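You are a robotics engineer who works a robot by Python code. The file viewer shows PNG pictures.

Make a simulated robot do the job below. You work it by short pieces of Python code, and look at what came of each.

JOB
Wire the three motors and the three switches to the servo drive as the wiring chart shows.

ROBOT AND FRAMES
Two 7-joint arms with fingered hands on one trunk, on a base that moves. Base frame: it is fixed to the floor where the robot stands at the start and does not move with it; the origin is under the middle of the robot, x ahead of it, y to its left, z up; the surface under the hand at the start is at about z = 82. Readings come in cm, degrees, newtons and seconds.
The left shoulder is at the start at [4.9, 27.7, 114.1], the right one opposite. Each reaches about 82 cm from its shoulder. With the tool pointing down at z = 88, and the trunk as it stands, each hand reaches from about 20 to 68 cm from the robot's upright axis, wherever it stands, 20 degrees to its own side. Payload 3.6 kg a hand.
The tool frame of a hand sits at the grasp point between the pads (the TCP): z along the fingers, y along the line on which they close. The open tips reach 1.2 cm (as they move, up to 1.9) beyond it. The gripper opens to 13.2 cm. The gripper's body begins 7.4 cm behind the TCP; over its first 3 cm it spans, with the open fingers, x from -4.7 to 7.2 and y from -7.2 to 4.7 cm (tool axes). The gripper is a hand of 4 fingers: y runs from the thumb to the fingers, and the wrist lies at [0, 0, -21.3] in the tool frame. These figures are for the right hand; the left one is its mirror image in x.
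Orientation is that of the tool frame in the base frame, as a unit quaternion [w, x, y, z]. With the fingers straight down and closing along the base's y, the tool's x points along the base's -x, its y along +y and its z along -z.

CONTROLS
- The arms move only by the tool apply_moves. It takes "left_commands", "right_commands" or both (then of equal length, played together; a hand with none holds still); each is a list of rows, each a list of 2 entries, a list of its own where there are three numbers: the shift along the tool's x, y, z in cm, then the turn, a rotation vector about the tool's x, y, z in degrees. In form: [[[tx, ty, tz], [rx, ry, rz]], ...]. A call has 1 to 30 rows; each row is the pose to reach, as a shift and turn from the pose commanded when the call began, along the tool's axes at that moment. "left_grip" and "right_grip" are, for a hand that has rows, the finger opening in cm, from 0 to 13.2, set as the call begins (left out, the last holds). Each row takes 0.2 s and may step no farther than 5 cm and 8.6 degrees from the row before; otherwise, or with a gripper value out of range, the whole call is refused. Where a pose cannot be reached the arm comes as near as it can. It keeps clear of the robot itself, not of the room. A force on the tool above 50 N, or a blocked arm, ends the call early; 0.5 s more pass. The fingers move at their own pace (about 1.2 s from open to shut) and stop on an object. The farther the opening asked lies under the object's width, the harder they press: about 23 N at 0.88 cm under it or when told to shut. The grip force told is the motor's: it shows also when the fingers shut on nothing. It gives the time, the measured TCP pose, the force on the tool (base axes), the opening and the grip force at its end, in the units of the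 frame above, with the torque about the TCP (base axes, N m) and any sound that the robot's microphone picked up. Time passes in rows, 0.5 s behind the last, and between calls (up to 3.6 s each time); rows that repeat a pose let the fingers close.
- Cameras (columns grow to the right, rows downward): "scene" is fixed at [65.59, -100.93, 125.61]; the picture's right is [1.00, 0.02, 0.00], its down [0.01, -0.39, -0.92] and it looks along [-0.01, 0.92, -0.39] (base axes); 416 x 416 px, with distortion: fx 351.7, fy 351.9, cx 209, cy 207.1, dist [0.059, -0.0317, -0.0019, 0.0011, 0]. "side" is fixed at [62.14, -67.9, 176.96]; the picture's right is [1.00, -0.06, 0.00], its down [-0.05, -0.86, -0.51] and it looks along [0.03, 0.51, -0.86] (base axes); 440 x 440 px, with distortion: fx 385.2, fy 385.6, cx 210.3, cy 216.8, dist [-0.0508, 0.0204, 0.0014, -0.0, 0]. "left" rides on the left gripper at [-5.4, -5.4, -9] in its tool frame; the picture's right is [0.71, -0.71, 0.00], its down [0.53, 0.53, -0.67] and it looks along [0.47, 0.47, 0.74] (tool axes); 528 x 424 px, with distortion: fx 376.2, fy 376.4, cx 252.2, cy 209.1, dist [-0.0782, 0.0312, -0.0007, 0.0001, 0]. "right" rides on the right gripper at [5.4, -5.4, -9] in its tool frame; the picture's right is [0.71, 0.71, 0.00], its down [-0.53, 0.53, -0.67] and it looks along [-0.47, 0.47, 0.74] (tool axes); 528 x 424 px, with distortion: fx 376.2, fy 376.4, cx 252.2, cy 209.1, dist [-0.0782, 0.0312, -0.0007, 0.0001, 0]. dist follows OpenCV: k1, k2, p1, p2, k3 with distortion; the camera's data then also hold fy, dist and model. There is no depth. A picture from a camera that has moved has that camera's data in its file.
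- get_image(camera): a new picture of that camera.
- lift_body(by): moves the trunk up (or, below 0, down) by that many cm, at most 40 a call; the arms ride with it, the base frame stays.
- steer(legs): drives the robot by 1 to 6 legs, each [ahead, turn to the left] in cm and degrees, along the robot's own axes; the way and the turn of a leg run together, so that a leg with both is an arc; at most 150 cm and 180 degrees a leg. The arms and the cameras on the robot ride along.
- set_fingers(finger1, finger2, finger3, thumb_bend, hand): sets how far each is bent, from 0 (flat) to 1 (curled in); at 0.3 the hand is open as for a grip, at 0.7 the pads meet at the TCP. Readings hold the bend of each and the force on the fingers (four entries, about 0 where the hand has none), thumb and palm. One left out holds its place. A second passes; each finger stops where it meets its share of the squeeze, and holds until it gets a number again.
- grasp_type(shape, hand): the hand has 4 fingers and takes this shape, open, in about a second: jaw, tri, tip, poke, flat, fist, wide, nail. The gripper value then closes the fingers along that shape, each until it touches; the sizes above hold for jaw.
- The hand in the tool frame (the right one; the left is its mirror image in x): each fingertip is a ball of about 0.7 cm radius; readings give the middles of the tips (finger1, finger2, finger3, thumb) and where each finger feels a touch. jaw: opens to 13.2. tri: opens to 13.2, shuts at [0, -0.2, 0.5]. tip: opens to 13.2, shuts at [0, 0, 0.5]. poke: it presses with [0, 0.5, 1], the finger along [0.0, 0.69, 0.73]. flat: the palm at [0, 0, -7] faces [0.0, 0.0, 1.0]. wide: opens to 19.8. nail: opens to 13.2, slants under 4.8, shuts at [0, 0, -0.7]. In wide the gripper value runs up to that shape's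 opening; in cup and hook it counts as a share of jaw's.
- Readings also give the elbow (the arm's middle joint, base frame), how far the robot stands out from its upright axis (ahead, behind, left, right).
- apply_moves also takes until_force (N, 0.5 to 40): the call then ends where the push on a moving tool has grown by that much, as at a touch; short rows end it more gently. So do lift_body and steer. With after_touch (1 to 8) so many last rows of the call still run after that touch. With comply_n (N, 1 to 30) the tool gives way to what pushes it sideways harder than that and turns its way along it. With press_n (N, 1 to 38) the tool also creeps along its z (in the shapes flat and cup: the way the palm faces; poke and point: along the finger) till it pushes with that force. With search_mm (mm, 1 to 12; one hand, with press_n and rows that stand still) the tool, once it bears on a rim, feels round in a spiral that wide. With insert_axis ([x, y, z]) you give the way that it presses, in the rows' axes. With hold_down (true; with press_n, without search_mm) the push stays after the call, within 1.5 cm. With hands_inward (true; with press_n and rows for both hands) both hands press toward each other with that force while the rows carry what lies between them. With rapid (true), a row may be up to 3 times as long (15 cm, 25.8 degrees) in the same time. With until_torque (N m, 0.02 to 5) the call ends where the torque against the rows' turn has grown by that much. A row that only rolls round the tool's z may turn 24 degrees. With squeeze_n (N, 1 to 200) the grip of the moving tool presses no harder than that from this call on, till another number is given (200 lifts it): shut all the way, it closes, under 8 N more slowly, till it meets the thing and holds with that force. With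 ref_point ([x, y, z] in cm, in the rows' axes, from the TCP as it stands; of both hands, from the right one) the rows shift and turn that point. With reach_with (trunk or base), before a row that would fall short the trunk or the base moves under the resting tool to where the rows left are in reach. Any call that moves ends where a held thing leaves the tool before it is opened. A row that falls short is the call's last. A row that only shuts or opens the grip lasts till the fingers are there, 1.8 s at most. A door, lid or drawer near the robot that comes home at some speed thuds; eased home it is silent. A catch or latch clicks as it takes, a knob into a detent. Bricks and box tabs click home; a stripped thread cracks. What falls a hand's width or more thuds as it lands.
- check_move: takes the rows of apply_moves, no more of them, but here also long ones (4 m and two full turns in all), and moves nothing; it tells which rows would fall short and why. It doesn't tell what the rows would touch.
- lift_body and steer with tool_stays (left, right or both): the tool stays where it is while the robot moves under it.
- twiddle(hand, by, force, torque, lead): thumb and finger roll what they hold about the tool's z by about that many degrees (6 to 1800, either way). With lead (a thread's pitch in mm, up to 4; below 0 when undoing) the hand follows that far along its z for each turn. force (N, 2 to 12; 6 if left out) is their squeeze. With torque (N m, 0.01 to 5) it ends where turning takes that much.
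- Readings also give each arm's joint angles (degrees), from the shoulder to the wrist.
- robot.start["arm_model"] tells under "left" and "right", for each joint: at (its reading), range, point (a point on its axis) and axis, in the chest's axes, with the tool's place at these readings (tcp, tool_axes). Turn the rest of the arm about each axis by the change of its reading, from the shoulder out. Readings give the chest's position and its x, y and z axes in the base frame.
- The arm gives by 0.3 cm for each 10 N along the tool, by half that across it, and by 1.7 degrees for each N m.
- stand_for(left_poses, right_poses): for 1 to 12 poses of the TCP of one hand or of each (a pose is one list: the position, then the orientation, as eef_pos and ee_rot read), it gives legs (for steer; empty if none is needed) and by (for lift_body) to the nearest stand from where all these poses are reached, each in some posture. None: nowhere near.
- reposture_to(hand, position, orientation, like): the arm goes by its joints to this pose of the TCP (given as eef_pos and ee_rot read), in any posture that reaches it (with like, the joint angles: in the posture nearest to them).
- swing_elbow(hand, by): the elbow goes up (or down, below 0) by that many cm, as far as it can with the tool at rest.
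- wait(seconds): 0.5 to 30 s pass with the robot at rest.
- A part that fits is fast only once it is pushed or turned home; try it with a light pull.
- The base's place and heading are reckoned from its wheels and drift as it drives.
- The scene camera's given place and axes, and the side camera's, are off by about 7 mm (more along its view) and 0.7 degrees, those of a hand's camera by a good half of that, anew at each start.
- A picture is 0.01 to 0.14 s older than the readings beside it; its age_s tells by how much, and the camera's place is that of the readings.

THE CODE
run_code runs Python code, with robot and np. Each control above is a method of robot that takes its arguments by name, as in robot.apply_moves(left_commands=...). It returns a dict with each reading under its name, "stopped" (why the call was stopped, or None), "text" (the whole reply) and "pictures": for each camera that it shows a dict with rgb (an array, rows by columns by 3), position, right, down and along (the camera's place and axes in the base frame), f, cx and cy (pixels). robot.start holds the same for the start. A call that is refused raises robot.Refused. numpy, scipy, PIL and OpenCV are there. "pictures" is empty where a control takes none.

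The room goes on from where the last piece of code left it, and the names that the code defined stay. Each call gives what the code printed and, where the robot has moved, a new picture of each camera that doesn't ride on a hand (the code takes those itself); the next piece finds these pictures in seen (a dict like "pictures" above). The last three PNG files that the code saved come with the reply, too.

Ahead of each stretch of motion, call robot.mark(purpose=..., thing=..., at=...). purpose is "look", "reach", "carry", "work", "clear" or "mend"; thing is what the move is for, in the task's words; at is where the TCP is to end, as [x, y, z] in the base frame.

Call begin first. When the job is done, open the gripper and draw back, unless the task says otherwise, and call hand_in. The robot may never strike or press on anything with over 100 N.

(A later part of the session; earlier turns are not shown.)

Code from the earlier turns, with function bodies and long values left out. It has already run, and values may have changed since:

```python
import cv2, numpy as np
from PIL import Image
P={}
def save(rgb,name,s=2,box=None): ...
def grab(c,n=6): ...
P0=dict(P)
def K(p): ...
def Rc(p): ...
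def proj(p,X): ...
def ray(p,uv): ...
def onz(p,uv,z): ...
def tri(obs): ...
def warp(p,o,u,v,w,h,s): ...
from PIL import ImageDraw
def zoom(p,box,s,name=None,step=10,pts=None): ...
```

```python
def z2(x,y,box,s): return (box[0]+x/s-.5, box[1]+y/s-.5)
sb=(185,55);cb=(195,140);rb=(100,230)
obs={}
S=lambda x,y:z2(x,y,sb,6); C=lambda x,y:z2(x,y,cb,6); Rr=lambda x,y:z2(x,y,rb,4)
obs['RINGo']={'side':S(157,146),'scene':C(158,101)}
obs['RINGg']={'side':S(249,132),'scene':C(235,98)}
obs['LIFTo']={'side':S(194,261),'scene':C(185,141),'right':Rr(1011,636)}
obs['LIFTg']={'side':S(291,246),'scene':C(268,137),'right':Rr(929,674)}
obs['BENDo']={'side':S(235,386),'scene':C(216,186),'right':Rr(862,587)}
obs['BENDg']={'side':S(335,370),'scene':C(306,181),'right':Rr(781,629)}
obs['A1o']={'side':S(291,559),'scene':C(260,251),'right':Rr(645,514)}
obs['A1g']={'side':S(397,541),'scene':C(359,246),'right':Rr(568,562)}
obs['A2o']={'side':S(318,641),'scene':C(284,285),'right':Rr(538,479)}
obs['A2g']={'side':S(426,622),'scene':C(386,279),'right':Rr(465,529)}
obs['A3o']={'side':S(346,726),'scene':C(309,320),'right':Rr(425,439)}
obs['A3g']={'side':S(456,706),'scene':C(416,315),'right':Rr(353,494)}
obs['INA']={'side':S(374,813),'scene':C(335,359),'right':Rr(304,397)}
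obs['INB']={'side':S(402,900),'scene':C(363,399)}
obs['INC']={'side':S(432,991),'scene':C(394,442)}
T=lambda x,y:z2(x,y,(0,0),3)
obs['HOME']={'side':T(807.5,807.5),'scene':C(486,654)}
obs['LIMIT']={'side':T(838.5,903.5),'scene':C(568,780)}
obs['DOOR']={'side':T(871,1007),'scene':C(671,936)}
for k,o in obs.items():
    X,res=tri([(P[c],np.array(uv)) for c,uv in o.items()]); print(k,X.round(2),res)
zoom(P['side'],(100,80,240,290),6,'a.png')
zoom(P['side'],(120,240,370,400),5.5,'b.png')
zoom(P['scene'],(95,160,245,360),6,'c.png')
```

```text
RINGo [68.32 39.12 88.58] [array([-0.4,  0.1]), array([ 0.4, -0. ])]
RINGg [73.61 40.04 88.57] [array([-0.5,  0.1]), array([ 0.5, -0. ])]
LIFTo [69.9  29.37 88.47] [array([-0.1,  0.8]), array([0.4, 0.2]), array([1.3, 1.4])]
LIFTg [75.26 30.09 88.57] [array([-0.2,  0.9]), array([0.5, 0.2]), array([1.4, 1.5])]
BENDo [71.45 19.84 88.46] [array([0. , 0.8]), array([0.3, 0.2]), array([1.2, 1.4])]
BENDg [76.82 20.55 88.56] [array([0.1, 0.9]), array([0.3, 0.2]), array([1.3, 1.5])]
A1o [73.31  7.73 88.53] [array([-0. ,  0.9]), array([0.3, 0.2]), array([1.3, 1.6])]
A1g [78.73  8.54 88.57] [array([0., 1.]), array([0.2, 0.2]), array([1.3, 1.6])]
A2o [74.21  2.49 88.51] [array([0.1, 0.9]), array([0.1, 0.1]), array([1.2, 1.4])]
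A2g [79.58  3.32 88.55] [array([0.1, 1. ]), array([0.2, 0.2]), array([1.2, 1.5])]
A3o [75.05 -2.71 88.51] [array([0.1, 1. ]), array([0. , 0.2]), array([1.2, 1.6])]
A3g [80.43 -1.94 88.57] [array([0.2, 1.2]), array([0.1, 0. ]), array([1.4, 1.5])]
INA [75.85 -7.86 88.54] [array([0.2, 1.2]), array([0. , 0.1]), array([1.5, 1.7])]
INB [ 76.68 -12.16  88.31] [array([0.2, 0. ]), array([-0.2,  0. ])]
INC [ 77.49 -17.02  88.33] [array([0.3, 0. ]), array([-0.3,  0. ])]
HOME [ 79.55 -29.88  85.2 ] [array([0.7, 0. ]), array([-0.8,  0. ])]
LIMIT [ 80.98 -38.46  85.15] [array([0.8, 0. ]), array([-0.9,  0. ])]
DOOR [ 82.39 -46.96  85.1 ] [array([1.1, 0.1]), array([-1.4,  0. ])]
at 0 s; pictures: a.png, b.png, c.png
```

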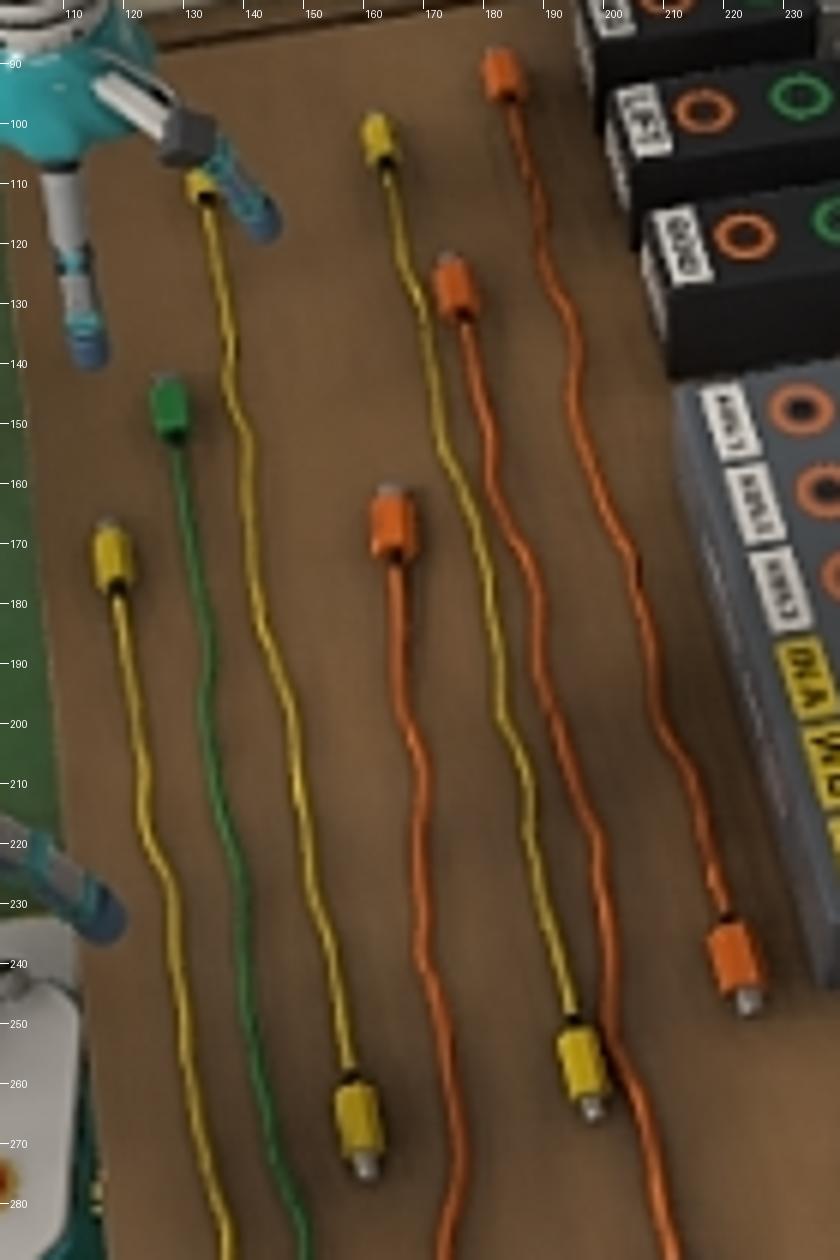

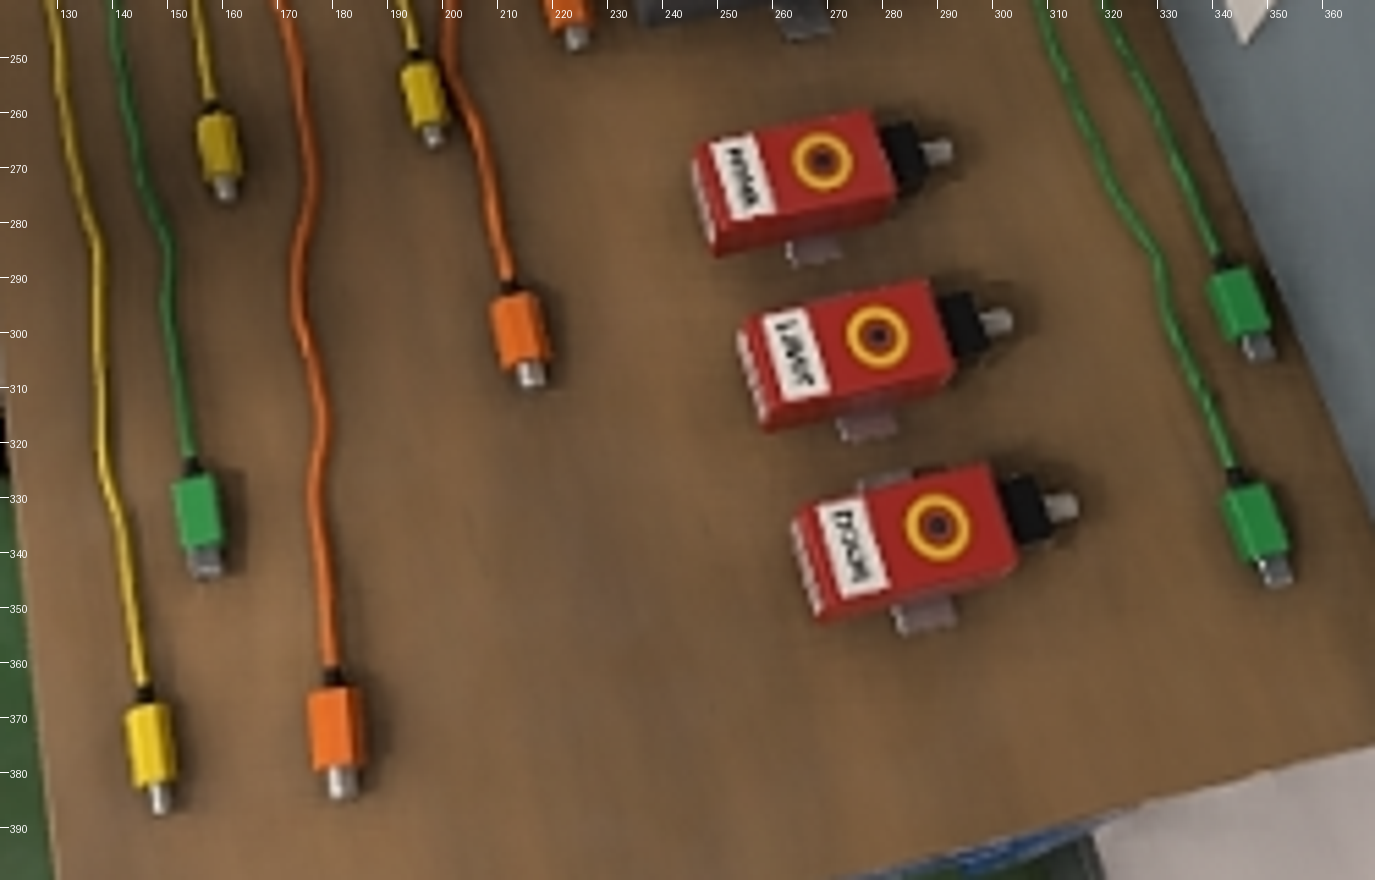

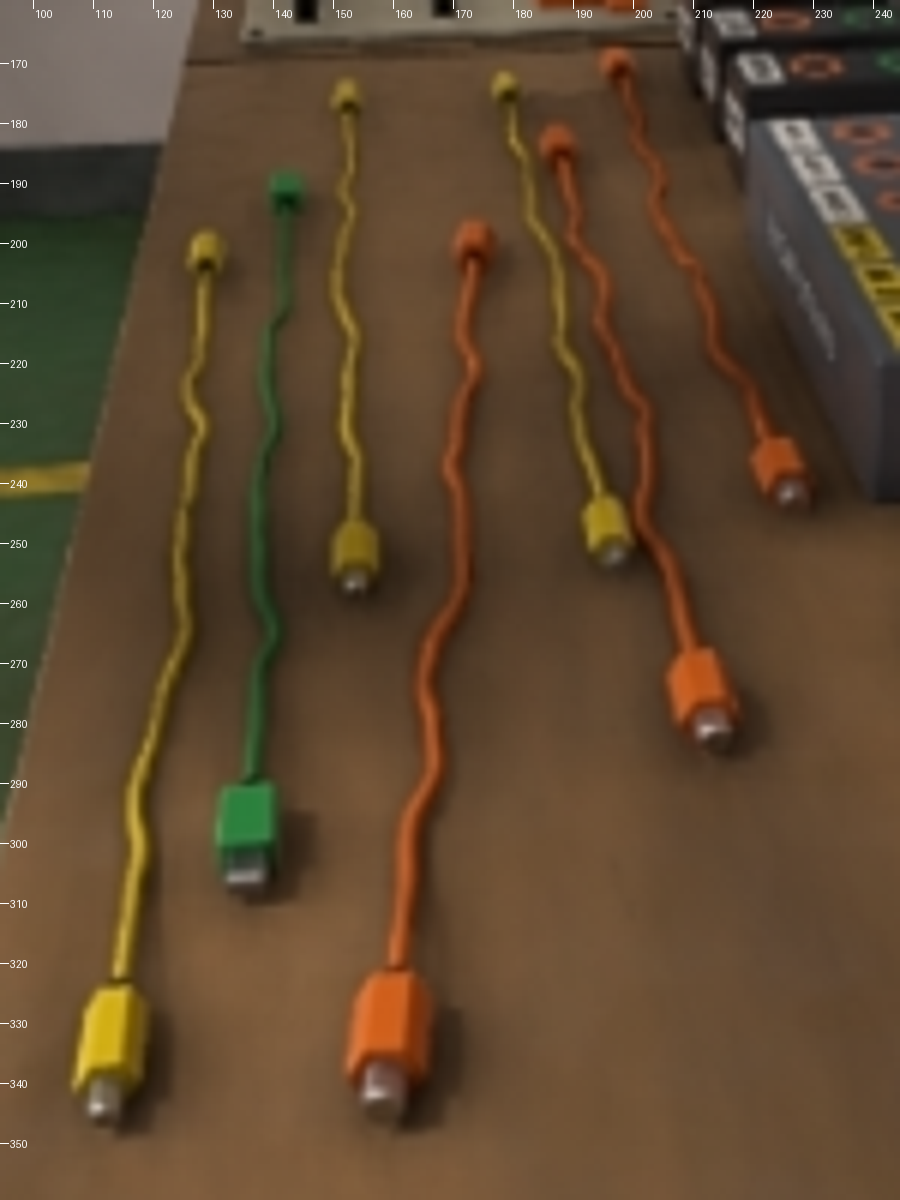

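```python
from scipy.spatial.transform import Rotation as Rot
from scipy.optimize import least_squares
def q2R(q): return Rot.from_quat([q[1],q[2],q[3],q[0]]).as_matrix()
def R2q(R): q=Rot.from_matrix(R).as_quat(); return [q[3],q[0],q[1],q[2]]
A=lambda x,y:z2(x,y,(100,80),6); B=lambda x,y:z2(x,y,(120,240),5.5); D=lambda x,y:z2(x,y,(95,160),6)
E=lambda x,y:z2(x,y,(110,80),7); H=lambda x,y:(x/1.7-.5,y/1.7-.5); HR=lambda x,y:(x/1.7-528-.5,y/1.7-.5)
pl={}
pl['Y1L']={'side':A(113,558),'scene':D(206,249),'right':HR(1653,361)}
pl['Y1R']={'side':B(151,745),'scene':D(111,1038)}
pl['G1L']={'side':A(170,408),'scene':D(287,189),'left':z2(329,352,(170,0),6)}
pl['G1R']={'side':B(197,514),'scene':D(247,822)}
pl['Y2L']={'scene':D(346,95),'side':A(203,176)}
pl['Y2R']={'side':A(359,1118),'scene':D(355,550),'right':E(537,265)}
pl['O1L']={'side':A(394,524),'scene':D(474,239),'right':Rr(1022,153)}
pl['O1R']={'side':B(335,729),'scene':D(390,1030)}
pl['Y3L']={'side':A(380,140),'scene':D(505,86)}
pl['Y3R']={'side':A(583,1060),'scene':D(606,524),'right':E(263,725)}
pl['O2L']={'side':A(456,287),'scene':D(557,141)}
pl['O2R']={'side':B(521,328),'scene':D(703,688)}
pl['O3L']={'side':A(504,74),'scene':D(617,62)}
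pl['O3R']={'side':A(737,956),'scene':D(779,465),'right':E(248,1082)}
pl['G2R']={'side':B(1256,523),'scene':T(1160,933)}
pl['G3R']={'side':B(1240,302),'scene':T(1117,839)}
pl['G3L']={'side':S(547,428),'scene':C(497,272)}
pl['G2L']={'side':S(545,567)}
st=robot.start
tips={}
for h in ['left','right']:
    R=q2R(st[h+'_ee_rot']); tips[h]=np.array(st[h+'_eef_pos'])+np.array(st[h+'_fingertips'])@R.T
alltips=np.r_[tips['left'],tips['right']]
zoom(P['scene'],(20,110,175,175),9,'a.png',pts=proj(P['scene'],alltips))
zoom(P['side'],(25,95,165,290),7,'b.png',pts=proj(P['side'],alltips))
for k,o in pl.items():
    if len(o)>1:
        X,res=tri([(P[c],np.array(uv)) for c,uv in o.items()]); print(k,X.round(2),res)
print(proj(P['scene'],alltips).round(1),proj(P['side'],alltips).round(1))
```

```text
Y1L [37.74  5.57 82.1 ] [array([-0.8,  0.6]), array([0.3, 0.7]), array([0.4, 2.9])]
Y1R [ 48.23 -53.31  81.74] [array([ 0.1, -0. ]), array([-0.1,  0. ])]
G1L [40.55 14.23 82.94] [array([-0.2,  1.8]), array([ 0.2, -0.8]), array([-3.5,  3.5])]
G1R [ 50.13 -43.75  82.  ] [array([ 0.2, -0. ]), array([-0.2,  0. ])]
Y2L [41.1  32.84 82.38] [array([0.7, 0. ]), array([-0.8,  0.1])]
Y2R [ 50.87 -26.6   82.24] [array([-0.4,  1.6]), array([-0.4,  0.3]), array([1.7, 4.7])]
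O1L [52.33  6.4  82.5 ] [array([-0.5,  1. ]), array([0.4, 0.6]), array([1.5, 2.9])]
O1R [ 56.14 -53.1   81.89] [array([ 0.5, -0.1]), array([-0.7,  0.1])]
Y3L [51.34 35.21 82.31] [array([-0.5,  0.1]), array([0.5, 0. ])]
Y3R [ 60.95 -24.49  82.36] [array([-0.1,  1.8]), array([-0.3,  0.2]), array([2.1, 3.9])]
O2L [55.7  22.99 82.66] [array([-0.4,  0.1]), array([0.4, 0. ])]
O2R [ 65.06 -36.12  82.24] [array([ 0.3, -0. ]), array([-0.4,  0. ])]
O3L [58.67 40.09 82.55] [array([-0.5,  0.1]), array([ 0.4, -0. ])]
O3R [ 68.23 -19.79  82.65] [array([-0. ,  1.7]), array([-0.2,  0.3]), array([1.9, 3.4])]
G2R [ 97.23 -47.09  82.16] [array([0.9, 0.2]), array([-1.3, -0. ])]
G3R [ 98.87 -36.89  82.02] [array([0.7, 0.1]), array([-0.9,  0. ])]
G3L [88.96 21.98 82.47] [array([-0.6,  0.1]), array([ 0.6, -0. ])]
[[159.2 148.4]
 [141.  143.2]
 [114.  148.2]
 [131.9 154.1]
 [ 42.3 148.1]
 [ 89.2 141.2]
 [113.4 149.5]
 [ 64.3 158.3]] [[142.4 118.9]
 [118.1 102. ]
 [ 90.3 121.7]
 [114.6 140.1]
 [ 43.8 237.6]
 [ 83.  206.3]
 [114.9 234.5]
 [ 75.6 269.7]]
at 0 s; pictures: a.png, b.png
```

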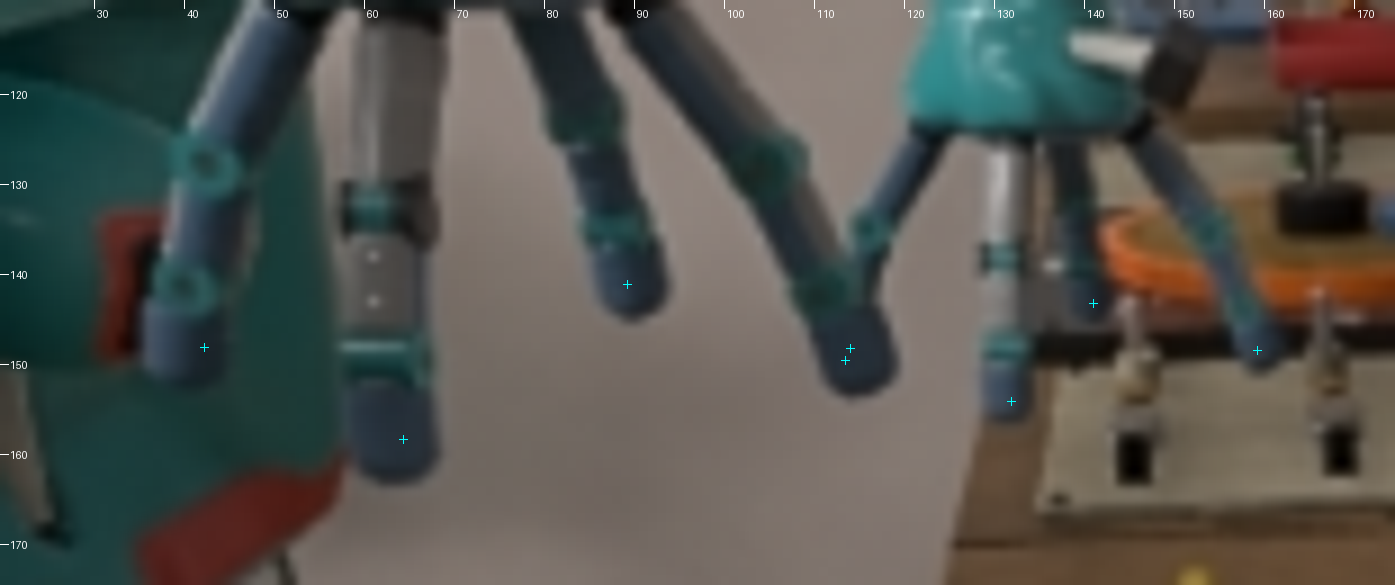

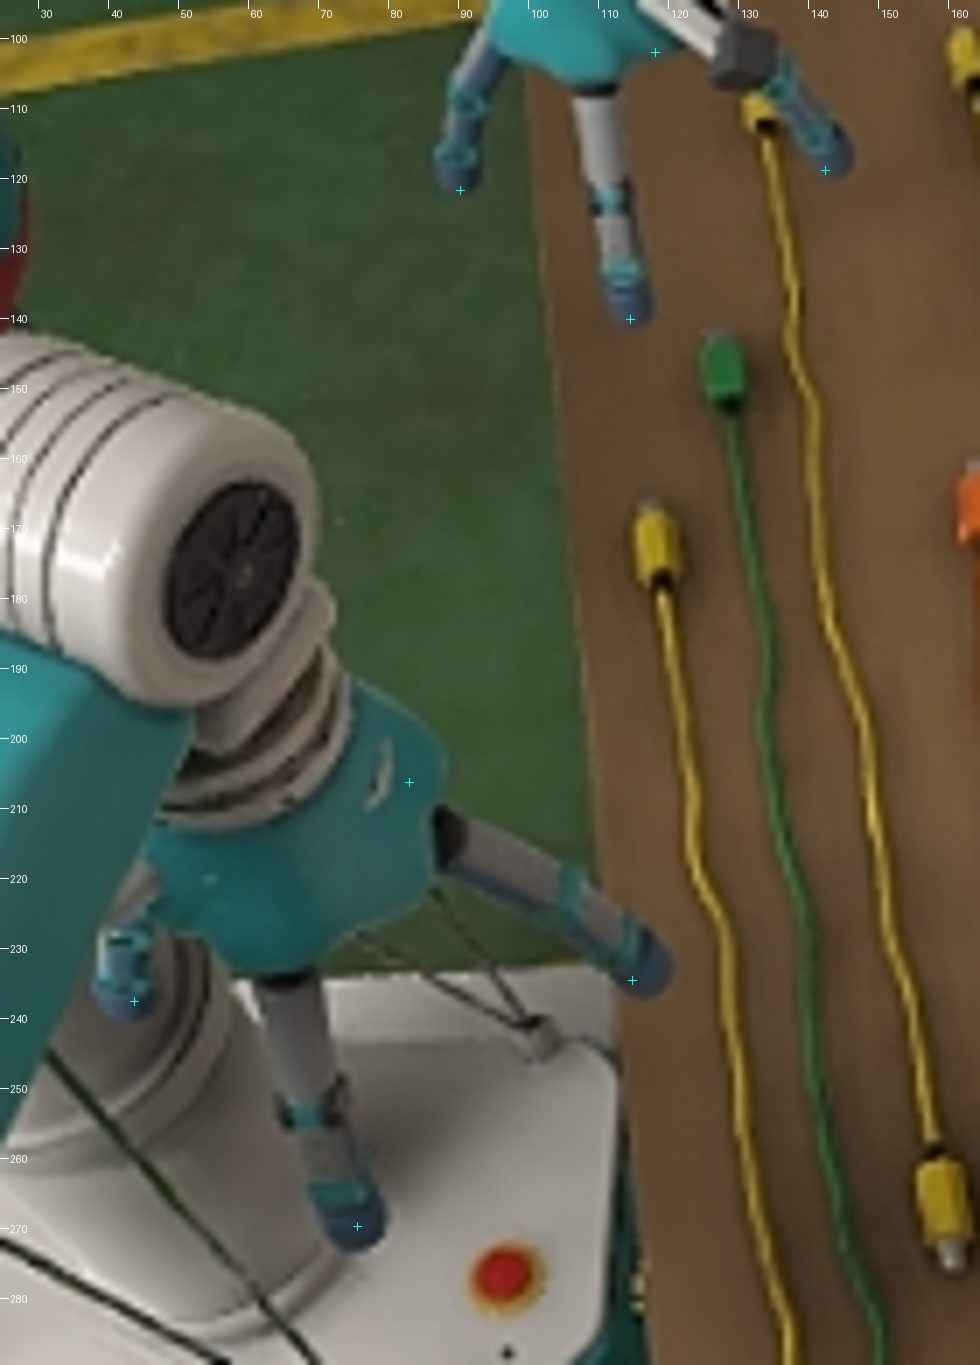

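```python
import time
def adj(p,d):
    q=dict(p); Rd=Rot.from_rotvec(np.radians(d[3:6])).as_matrix()
    q['position']=p['position']+d[:3]
    for k in ['right','down','along']: q[k]=Rd@p[k]
    return q
F=lambda x,y:z2(x,y,(20,110),9); G=lambda x,y:z2(x,y,(25,95),7)
known=[('scene',0,F(1258,347)),('scene',1,F(1088,300)),('scene',3,F(1005,398)),('scene',4,F(183,350)),('scene',5,F(632,286)),('scene',6,F(860,362)),('scene',7,F(393,445)),
       ('side',0,G(830,153)),('side',2,G(459,172)),('side',3,G(629,304)),('side',4,G(126,995)),('side',6,G(644,968)),('side',7,G(356,1222))]
allo={**obs,**{k:v for k,v in pl.items() if len(v)>1}}
names=list(allo); cams=['scene','side','left','right']
X0=np.array([tri([(P[c],np.array(uv)) for c,uv in allo[k].items()])[0] for k in names])
def res(x):
    cs={c:adj(P0[c],x[6*i:6*i+6]) for i,c in enumerate(cams)}
    zt,zs,zw=x[24:27]; X=x[27:].reshape(-1,3); r=[]
    for i,c in enumerate(cams):
        s=1 if i<2 else .55
        r+=list(x[6*i:6*i+3]/(.5*s))+list(x[6*i+3:6*i+6]/(.45*s))
    for j,k in enumerate(names):
        for c,uv in allo[k].items(): r+=list((proj(cs[c],X[j])[0]-uv)/(.25 if k in obs else .5))
        if k in pl: r.append((X[j,2]-zt-{'Y':.7,'O':.85,'G':.6}[k[0]])/.1)
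        elif k in('HOME','LIMIT','DOOR'): r.append((X[j,2]-zw)/.03)
        else: r.append((X[j,2]-zs)/.05)
    for c,i,uv in known: r+=list((proj(cs[c],alltips[i])[0]-uv)/1.0)
    return np.array(r)
sol=least_squares(res,np.r_[np.zeros(24),82,88.5,85.3,X0.ravel()])
print(sol.cost,sol.x[:24].reshape(4,6).round(2),sol.x[24:27])
camd={c:sol.x[6*i:6*i+6] for i,c in enumerate(cams)}
P={c:adj(P0[c],camd[c]) for c in cams}
W={k:sol.x[27:].reshape(-1,3)[j] for j,k in enumerate(names)}
ZT=sol.x[24]
d=W['A1o']-W['INC']; TH=np.arctan2(-d[0],d[1]); print('table angle',np.degrees(TH))
U=np.array([np.cos(TH),np.sin(TH),0]);V=np.array([-np.sin(TH),np.cos(TH),0]);Z=np.array([0,0,1.])
def uvz(X): X=np.array(X); return np.stack([X@U,X@V,X@Z],-1)
def xyz(u,v,z): return u*U+v*V+z*Z
for k in W: print(k,W[k].round(2),uvz(W[k]).round(2))
print('G2L',uvz(onz(P['side'],pl['G2L']['side'],ZT+.6)))
for n,uv in [('front edge',T(303,330)),('front right',T(403,1296)),('back right',T(1150,1110)),('back left',T(773,208)),('left edge',T(400,262)),('drive fr',S(315,1136)),('drive br',S(645,1085))]:
    print(n,uvz(onz(P['side'],uv,ZT)).round(1))
for n,uv in [('drive top fl',S(167,537)),('bl',S(457,490)),('br',S(655,1012)),('fr',S(318,1068))]:
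    print(n,uvz(onz(P['side'],uv,sol.x[25])).round(1))
print('strut',tri([(P['side'],np.array(T(245,910))),(P['scene'],np.array(T(155,1172)))]))
im=warp(P['side'],xyz(100,45,ZT+.5),-V,-U,125,75,11); Image.fromarray(im).save('a.png')
zoom(P['scene'],(0,90,130,416),4,'b.png')
```

```text
23.664656457102545 [[-0.74  0.7   0.08 -0.17 -0.08 -0.33]
 [ 0.17  0.46  0.1  -0.54  0.12  0.09]
 [ 0.06  0.1   0.02  0.04 -0.02 -0.01]
 [ 0.7   0.24 -0.13  0.08  0.05  0.13]] [82.13330196 88.81792484 85.80433274]
table angle 9.34189091459978
RINGo [68.22 37.43 88.82] [73.39 25.86 88.82]
RINGg [73.45 38.3  88.82] [78.69 25.87 88.82]
LIFTo [69.71 28.09 88.81] [73.35 16.4  88.81]
LIFTg [75.03 28.91 88.83] [78.73 16.35 88.83]
BENDo [71.22 18.77 88.81] [73.33  6.96 88.81]
BENDg [76.56 19.57 88.83] [78.72  6.89 88.83]
A1o [73.09  6.96 88.82] [73.25 -5.   88.82]
A1g [78.45  7.8  88.82] [78.68 -5.04 88.82]
A2o [73.97  1.83 88.82] [ 73.29 -10.21  88.82]
A2g [79.29  2.68 88.81] [ 78.67 -10.22  88.81]
A3o [74.8  -3.27 88.81] [ 73.28 -15.37  88.81]
A3g [80.15 -2.48 88.83] [ 78.68 -15.45  88.83]
INA [75.61 -8.33 88.82] [ 73.25 -20.5   88.82]
INB [ 76.37 -13.1   88.81] [ 73.23 -25.33  88.81]
INC [ 77.17 -17.86  88.81] [ 73.25 -30.15  88.81]
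HOME [ 79.17 -30.61  85.8 ] [ 73.15 -43.06  85.8 ]
LIMIT [ 80.56 -39.08  85.8 ] [ 73.15 -51.64  85.8 ]
DOOR [ 81.94 -47.48  85.8 ] [ 73.15 -60.15  85.8 ]
Y1L [38.03  4.44 82.82] [38.24 -1.79 82.82]
Y1R [ 48.31 -53.92  82.84] [ 38.92 -61.05  82.84]
G1L [40.56 14.09 82.73] [42.31  7.32 82.73]
G1R [ 50.14 -44.35  82.78] [ 42.28 -51.9   82.78]
Y2L [41.41 31.1  82.83] [45.91 23.97 82.83]
Y2R [ 50.89 -26.91  82.78] [ 45.85 -34.81  82.78]
O1L [52.39  5.39 82.99] [52.57 -3.18 82.99]
O1R [ 56.07 -53.72  82.98] [ 46.61 -62.11  82.98]
Y3L [51.5  33.34 82.83] [56.23 24.53 82.83]
Y3R [ 60.85 -24.82  82.81] [ 56.01 -34.37  82.81]
O2L [55.75 21.61 83.  ] [58.52 12.27 83.  ]
O2R [ 64.85 -36.85  82.99] [ 58.01 -46.88  82.99]
O3L [58.72 38.19 82.98] [64.14 28.15 82.98]
O3R [ 68.06 -20.15  82.99] [ 63.88 -30.93  82.99]
G2R [ 96.64 -47.52  82.76] [ 87.64 -62.58  82.76]
G3R [ 98.22 -37.55  82.71] [ 90.82 -52.99  82.71]
G3L [88.59 20.66 82.75] [90.77  6.   82.75]
G2L [[87.78220443 -3.49107779 82.73330196]]
front edge [[34.8 27.  82.1]]
front right [[ 34.4 -71.9  82.1]]
back right [[ 92.9 -72.   82.1]]
back left [[93.1 35.2 82.1]]
left edge [[47.  35.7 82.1]]
drive fr [[ 67.7 -32.8  82.1]]
drive br [[ 83.2 -33.6  82.1]]
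drive top fl [[67.6 -2.3 88.8]]
bl [[82.6 -2.5 88.8]]
br [[ 82.5 -33.3  88.8]]
fr [[ 67.4 -32.8  88.8]]
strut (array([ 11.99523107, -16.19839752,  23.75241369]), [array([ 0.3, -0.1]), array([-0.3,  0.1])])
at 0 s; pictures: a.png, b.png
```

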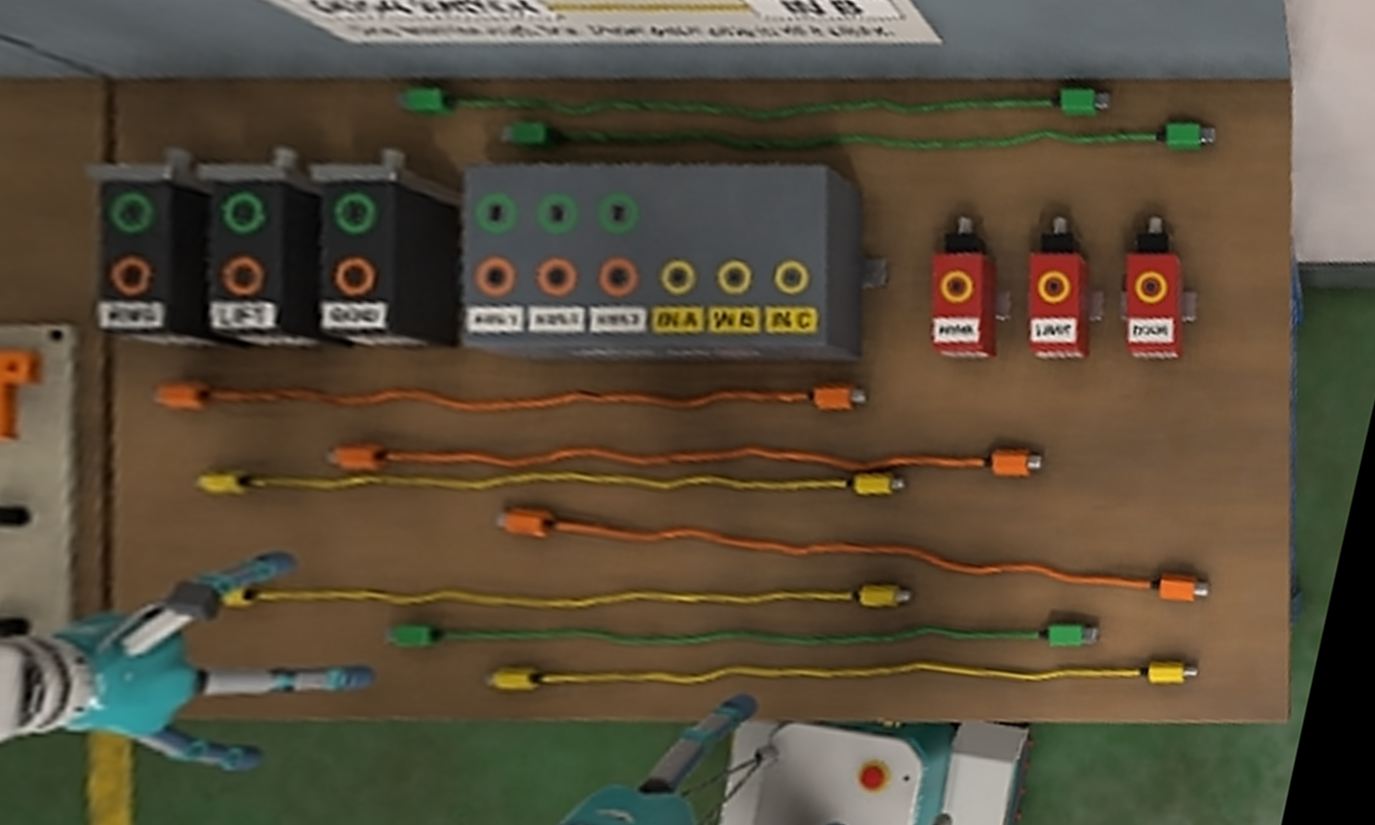

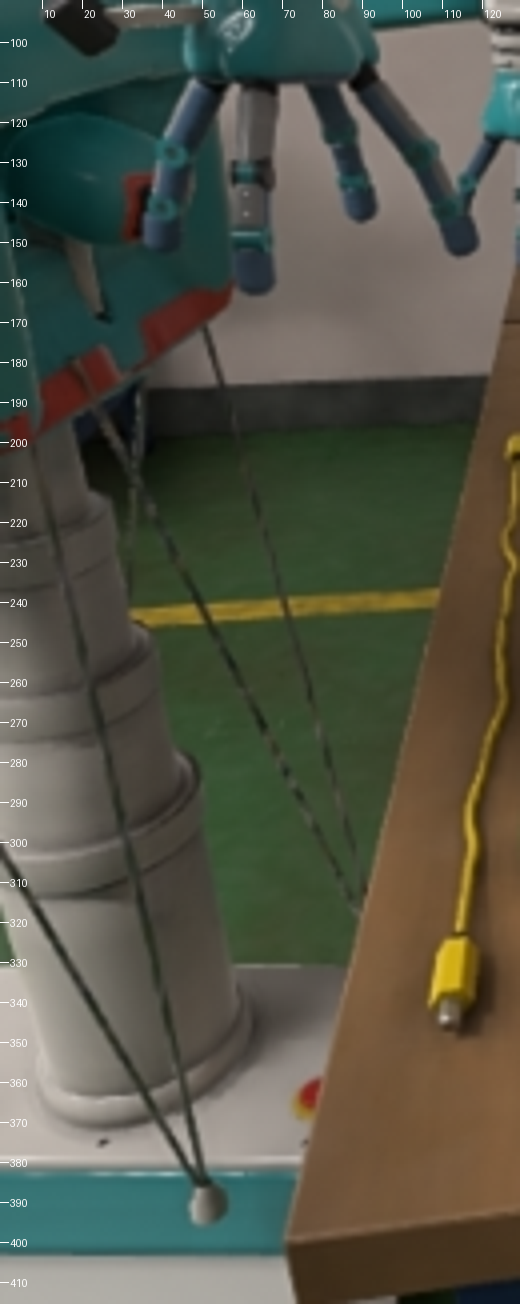

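```python
def Rtool(zdir,ydir):
    z=np.array(zdir,float); z/=np.linalg.norm(z); y=np.array(ydir,float); y-=z*(y@z); y/=np.linalg.norm(y)
    return np.c_[np.cross(y,z),y,z]
def pose(p,R): return [float(a) for a in p]+[float(a) for a in R2q(R)]
for u in [65,70,75,80,88]:
    r=robot.stand_for(right_poses=[pose([u,-27,83],Rtool([0,0,-1],[0,1,0]))]); print(u,r['text'])
for u in [75,80,88]:
    r=robot.stand_for(right_poses=[pose([u,-27,83],Rtool([1,0,-1],[0,1,0]))]); print(u,r['text'])
for z in [30,50,60,70]:
    for u in [60,70,80]:
        r=robot.stand_for(right_poses=[pose([u,-27,z],Rtool([0,0,-1],[0,1,0]))]); print(z,u,r['text'])
r=robot.check_move(right_commands=[[[-35,0,20],[0,0,0]]]); print(r['text'])
```

```text
65 legs: [[15.0, 0.0]]
by: 0.0
70 legs: [[22.5, 0.0]]
by: 0.0
75 legs: [[22.5, 0.0]]
by: 0.0
80 legs: [[22.5, 0.0], [0.0, 15.0]]
by: 0.0
88 legs: [[0.0, -18.4], [23.72, 0.0], [0.0, 48.4]]
by: 0.0
75 legs: [[7.5, 0.0]]
by: -10.0
80 legs: [[15.0, 0.0]]
by: 0.0
88 legs: [[22.5, 0.0]]
by: 0.0
30 60 legs: [[7.5, 0.0]]
by: -40.0
30 70 legs: [[7.5, 0.0], [0.0, 15.0]]
by: -40.0
30 80 legs: [[0.0, -45.0], [21.21, 0.0], [0.0, 60.0]]
by: -40.0
50 60 legs: []
by: -40.0
50 70 legs: [[7.5, 0.0]]
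by: -40.0
50 80 legs: [[7.5, 0.0], [0.0, 30.0]]
by: -40.0
60 60 legs: [[7.5, 0.0]]
by: -20.0
60 70 legs: [[15.0, 0.0]]
by: -20.0
60 80 legs: [[22.5, 0.0], [0.0, 30.0]]
by: -10.0
70 60 legs: [[7.5, 0.0]]
by: -10.0
70 70 legs: [[22.5, 0.0]]
by: 0.0
70 80 legs: [[22.5, 0.0], [0.0, 15.0]]
by: -10.0
right hand would fall short: row 1 (row 1: the arm is stretched; short by 8.6 cm and 0.0 degrees; no clear posture reaches the last pose from here; it does with the base 20.0 cm ahead and 0.0 to the left; with reach_with the robot looks for a place from which the rows are in reach)
right fingertips at the last pose, as now bent (base frame): [[65.4, -30.2, 88.3], [72.6, -23.0, 88.3], [79.8, -30.2, 88.3], [72.6, -37.5, 88.3]]
at 0 s; pictures: scene, side
```

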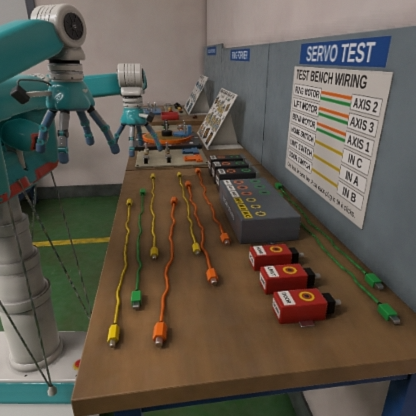

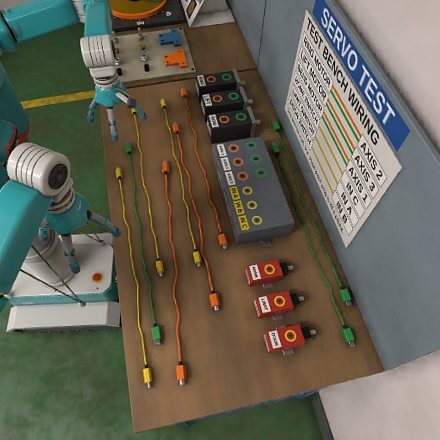

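```python
robot.mark(purpose='reach',thing='plug of a lead (preshape the fingers)',at=[37.7,-30.2,108.8])
r=robot.set_fingers(hand='right',finger1=0.55,finger2=0.55,finger3=1.0,thumb_bend=1.0)
print(r['text'])
p=grab('scene'); q=grab('right',3); s_=grab('side')
zoom(p,(20,80,140,180),8,'a.png'); zoom(q,(0,0,528,424),2,'b.png',step=50); zoom(s_,(25,160,145,290),7,'c.png')
```

```text
t: 2.0
left_eef_pos: [40.31, 11.64, 98.83]
left_ee_rot: [-0.001, 0.0, 1.0, 0.001]
left_contact_force: [-0.4, -0.1, -0.1]
left_mean force: [-0.03, 0.09, 0.07]
left_torque: [0.01, 0.03, 0.02]
left_width: 13.18
left_finger_force: 0.1
left_shape: jaw
left_bend: [0.3, 0.3, 0.3, 0.3]
left_finger forces: [0.0, 0.1, 0.1, 0.0, 0.0, 0.1]
left_fingertips: [[-7.31, 0.04, 0.51], [0.02, 7.3, 0.53], [7.35, 0.0, 0.58], [-0.03, -7.37, 0.54]]
left_joint angles: [87.2, 45.3, -63.9, 109.8, -83.5, 96.8, -7.1]
left_elbow: [33.71, 39.42, 116.49]
right_eef_pos: [37.54, -30.15, 108.85]
right_ee_rot: [-0.001, 0.0, 1.0, 0.0]
right_contact_force: [0.3, 0.3, 0.0]
right_mean force: [-0.02, -0.1, 0.03]
right_torque: [0.04, 0.01, -0.02]
right_width: 4.15
right_finger_force: 0.0
right_shape: fingers
right_bend: [0.54, 0.54, 0.8, 1.0]
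right_finger forces: [0.0, 0.1, 0.1, 0.0, 0.0, 0.0]
right_fingertips: [[3.17, 0.03, 0.62], [0.04, 3.18, 0.64], [0.44, 0.02, -0.76], [0.04, 2.24, -3.45]]
right_joint angles: [78.4, 75.7, -42.0, 116.2, -70.0, 110.6, 153.1]
right_elbow: [23.07, -52.71, 119.58]
trunk travel left (down, up): [-40.0, 27.6]
robot x, y, heading: [0.17, -0.15, -0.0]
stands out: [48.3, 25.2, 45.6, 59.7]
chest position: [0.83, -0.05, 112.34]
chest axes: [[0.9992, 0.0, -0.0389], [0.0, 1.0, 0.0], [0.0389, 0.0, 0.9992]]
at 2 s; pictures: scene, side, a.png, b.png, c.png
```

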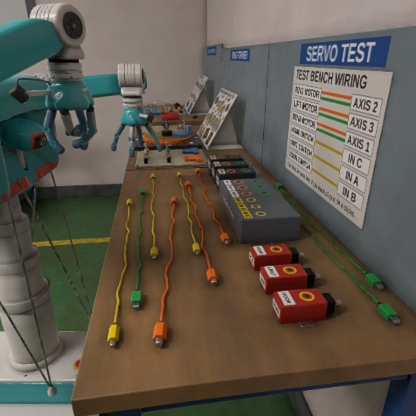

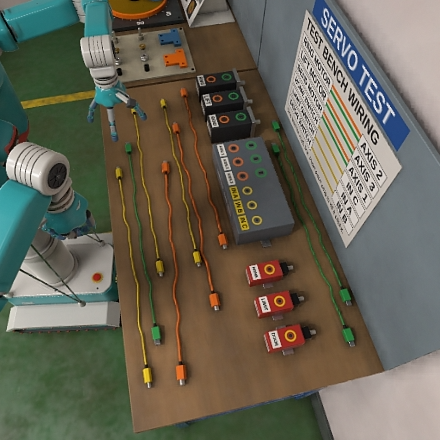

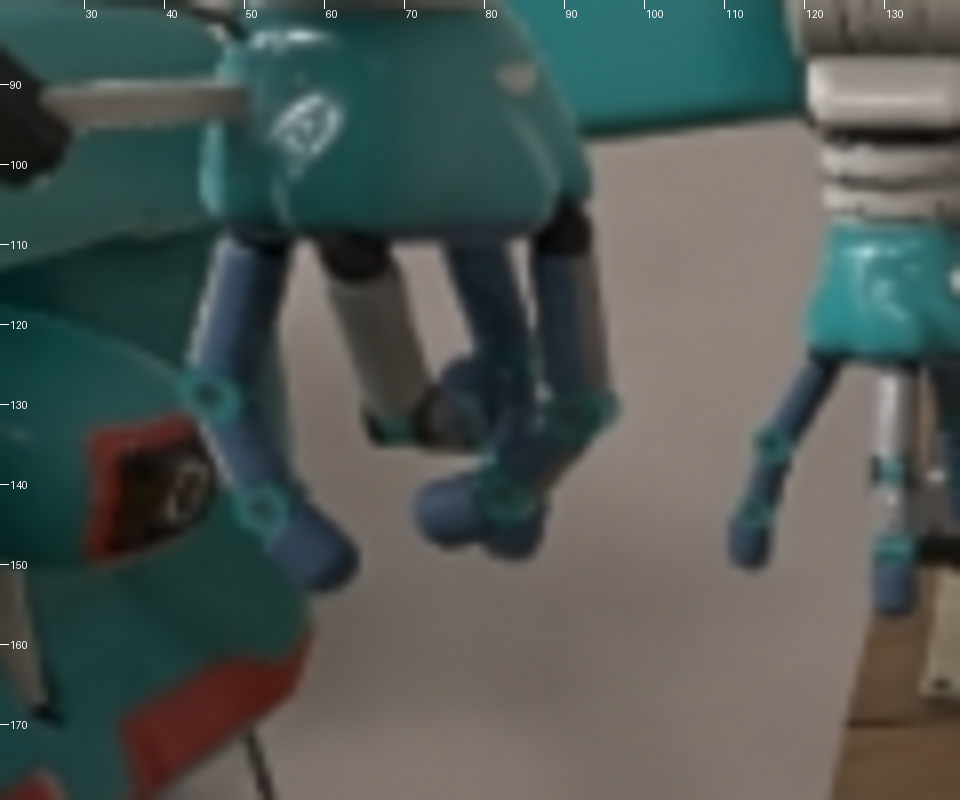

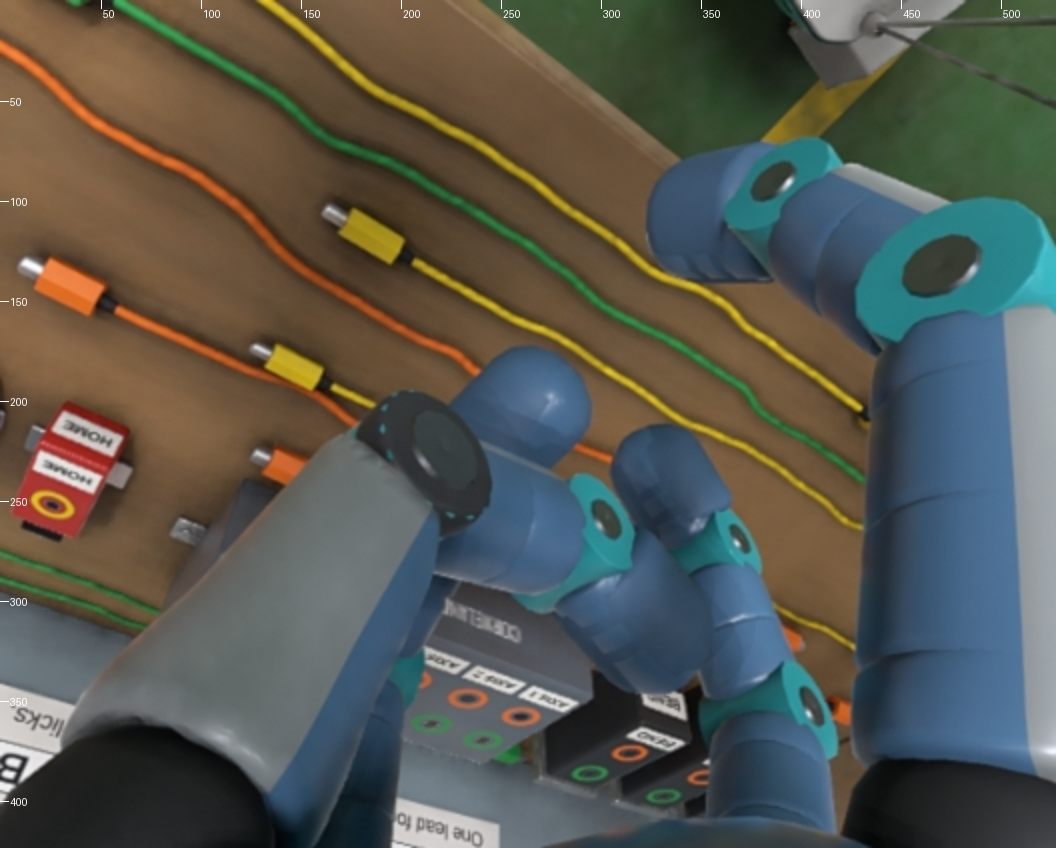

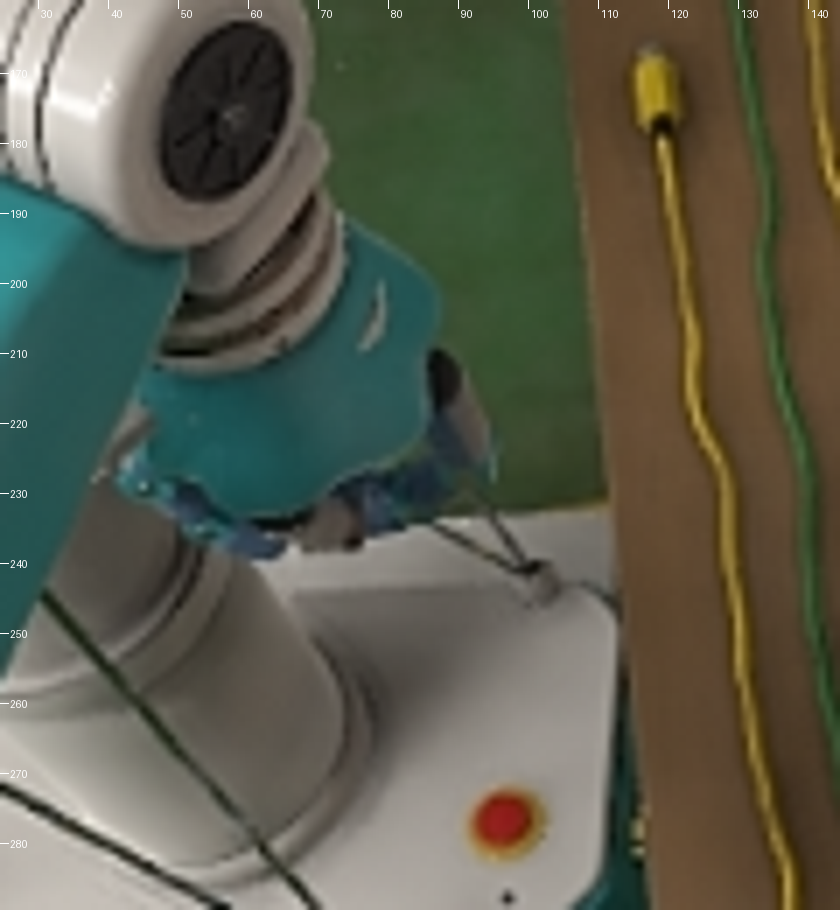

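```python
def onplane(p,uv,p0,n):
    d=ray(p,uv); t=((np.array(p0)-p['position'])@n)/(d@n); return p['position']+d*t[:,None]
tcp=np.array(r['right_eef_pos']); Rr_=q2R(r['right_ee_rot'])
ps=adj(p,camd['scene'])
F2=lambda x,y:z2(x,y,(20,80),8)
for n,uv,yy in [('f1 base',F2(258,222),-.8),('f1 kn',F2(208,395),-.8),('f1 dj',F2(261,508),-.7),('f1 tip',F2(322,556),0),('f3 base',F2(560,228),0),('f3 kn',F2(568,412),-.8),('f3 dj',F2(503,495),-.7),('f3 tip',F2(448,512),0)]:
    X=onplane(ps,uv,tcp+[0,yy,0],np.array([0,1.,0]))[0]; print(n,((X-tcp)@Rr_).round(2))
# hand camera: joints in the tool frame
def intool(pic,tcp,R):
    q=dict(pic); q['position']=(pic['position']-tcp)@R
    for k in ['right','down','along']: q[k]=pic[k]@R
    return q
qt=intool(q,tcp,Rr_); print(qt['position'],qt['along'])
for n,uv,ax,val in [('th kn',(445/2,450/2),0,.8),('th dj',(604/2,518/2),0,.7),('th tip',(650/2,625/2),0,0),('f1 kn',(942/2,264/2),1,-.8),('f1 dj',(773/2,180/2),1,-.7),('f2 kn',(812/2,707/2),0,.8),('f2 dj',(739/2,540/2),0,.7)]:
    nn=np.eye(3)[ax]; print(n,onplane(qt,uv,nn*val,nn).round(2))
zoom(q,(0,0,528,424),2,'a.png',step=50,pts=proj(qt,np.array(r['right_fingertips'])))
print(proj(qt,np.array(r['right_fingertips']))*2)
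# plug top views
a=warp(P['left'],xyz(45,11,ZT+1.1),-V,-U,8,5,100)
b=warp(P['right'],xyz(48.5,-31,ZT+.7),-V,-U,8,5,100)
qq=adj(q,camd['right'])
c=warp(qq,xyz(60.5,-43,ZT+.85),-V,-U,8,5,100)
Image.fromarray(np.concatenate([a,b,c],0)).save('b.png')
```

```text
f1 base [ 3.22 -0.8  -7.55]
f1 kn [ 5.17 -0.8  -3.48]
f1 dj [ 4.43 -0.7  -0.71]
f1 tip [ 3.45 -0.    0.65]
f3 base [-3.61 -0.   -7.41]
f3 kn [-3.47 -0.8  -3.19]
f3 dj [-1.56 -0.7  -1.11]
f3 tip [ 0.13 -0.   -0.51]
[ 5.28824944 -5.37       -9.11944175] [-0.47089106  0.4724      0.74505971]
th kn [[ 0.8  -1.78 -3.26]]
th dj [[ 0.7   1.16 -2.38]]
th tip [[ 0.    2.99 -2.93]]
f1 kn [[ 5.65 -0.8  -3.96]]
f1 dj [[ 4.91 -0.7  -1.1 ]]
f2 kn [[ 0.8   6.11 -3.44]]
f2 dj [[ 0.7   5.36 -0.38]]
[[664.19203437 242.8894265 ]
 [630.69720271 459.67679873]
 [529.66212735 405.81079803]
 [624.44979331 635.27096052]]
at 2 s; pictures: a.png, b.png
```

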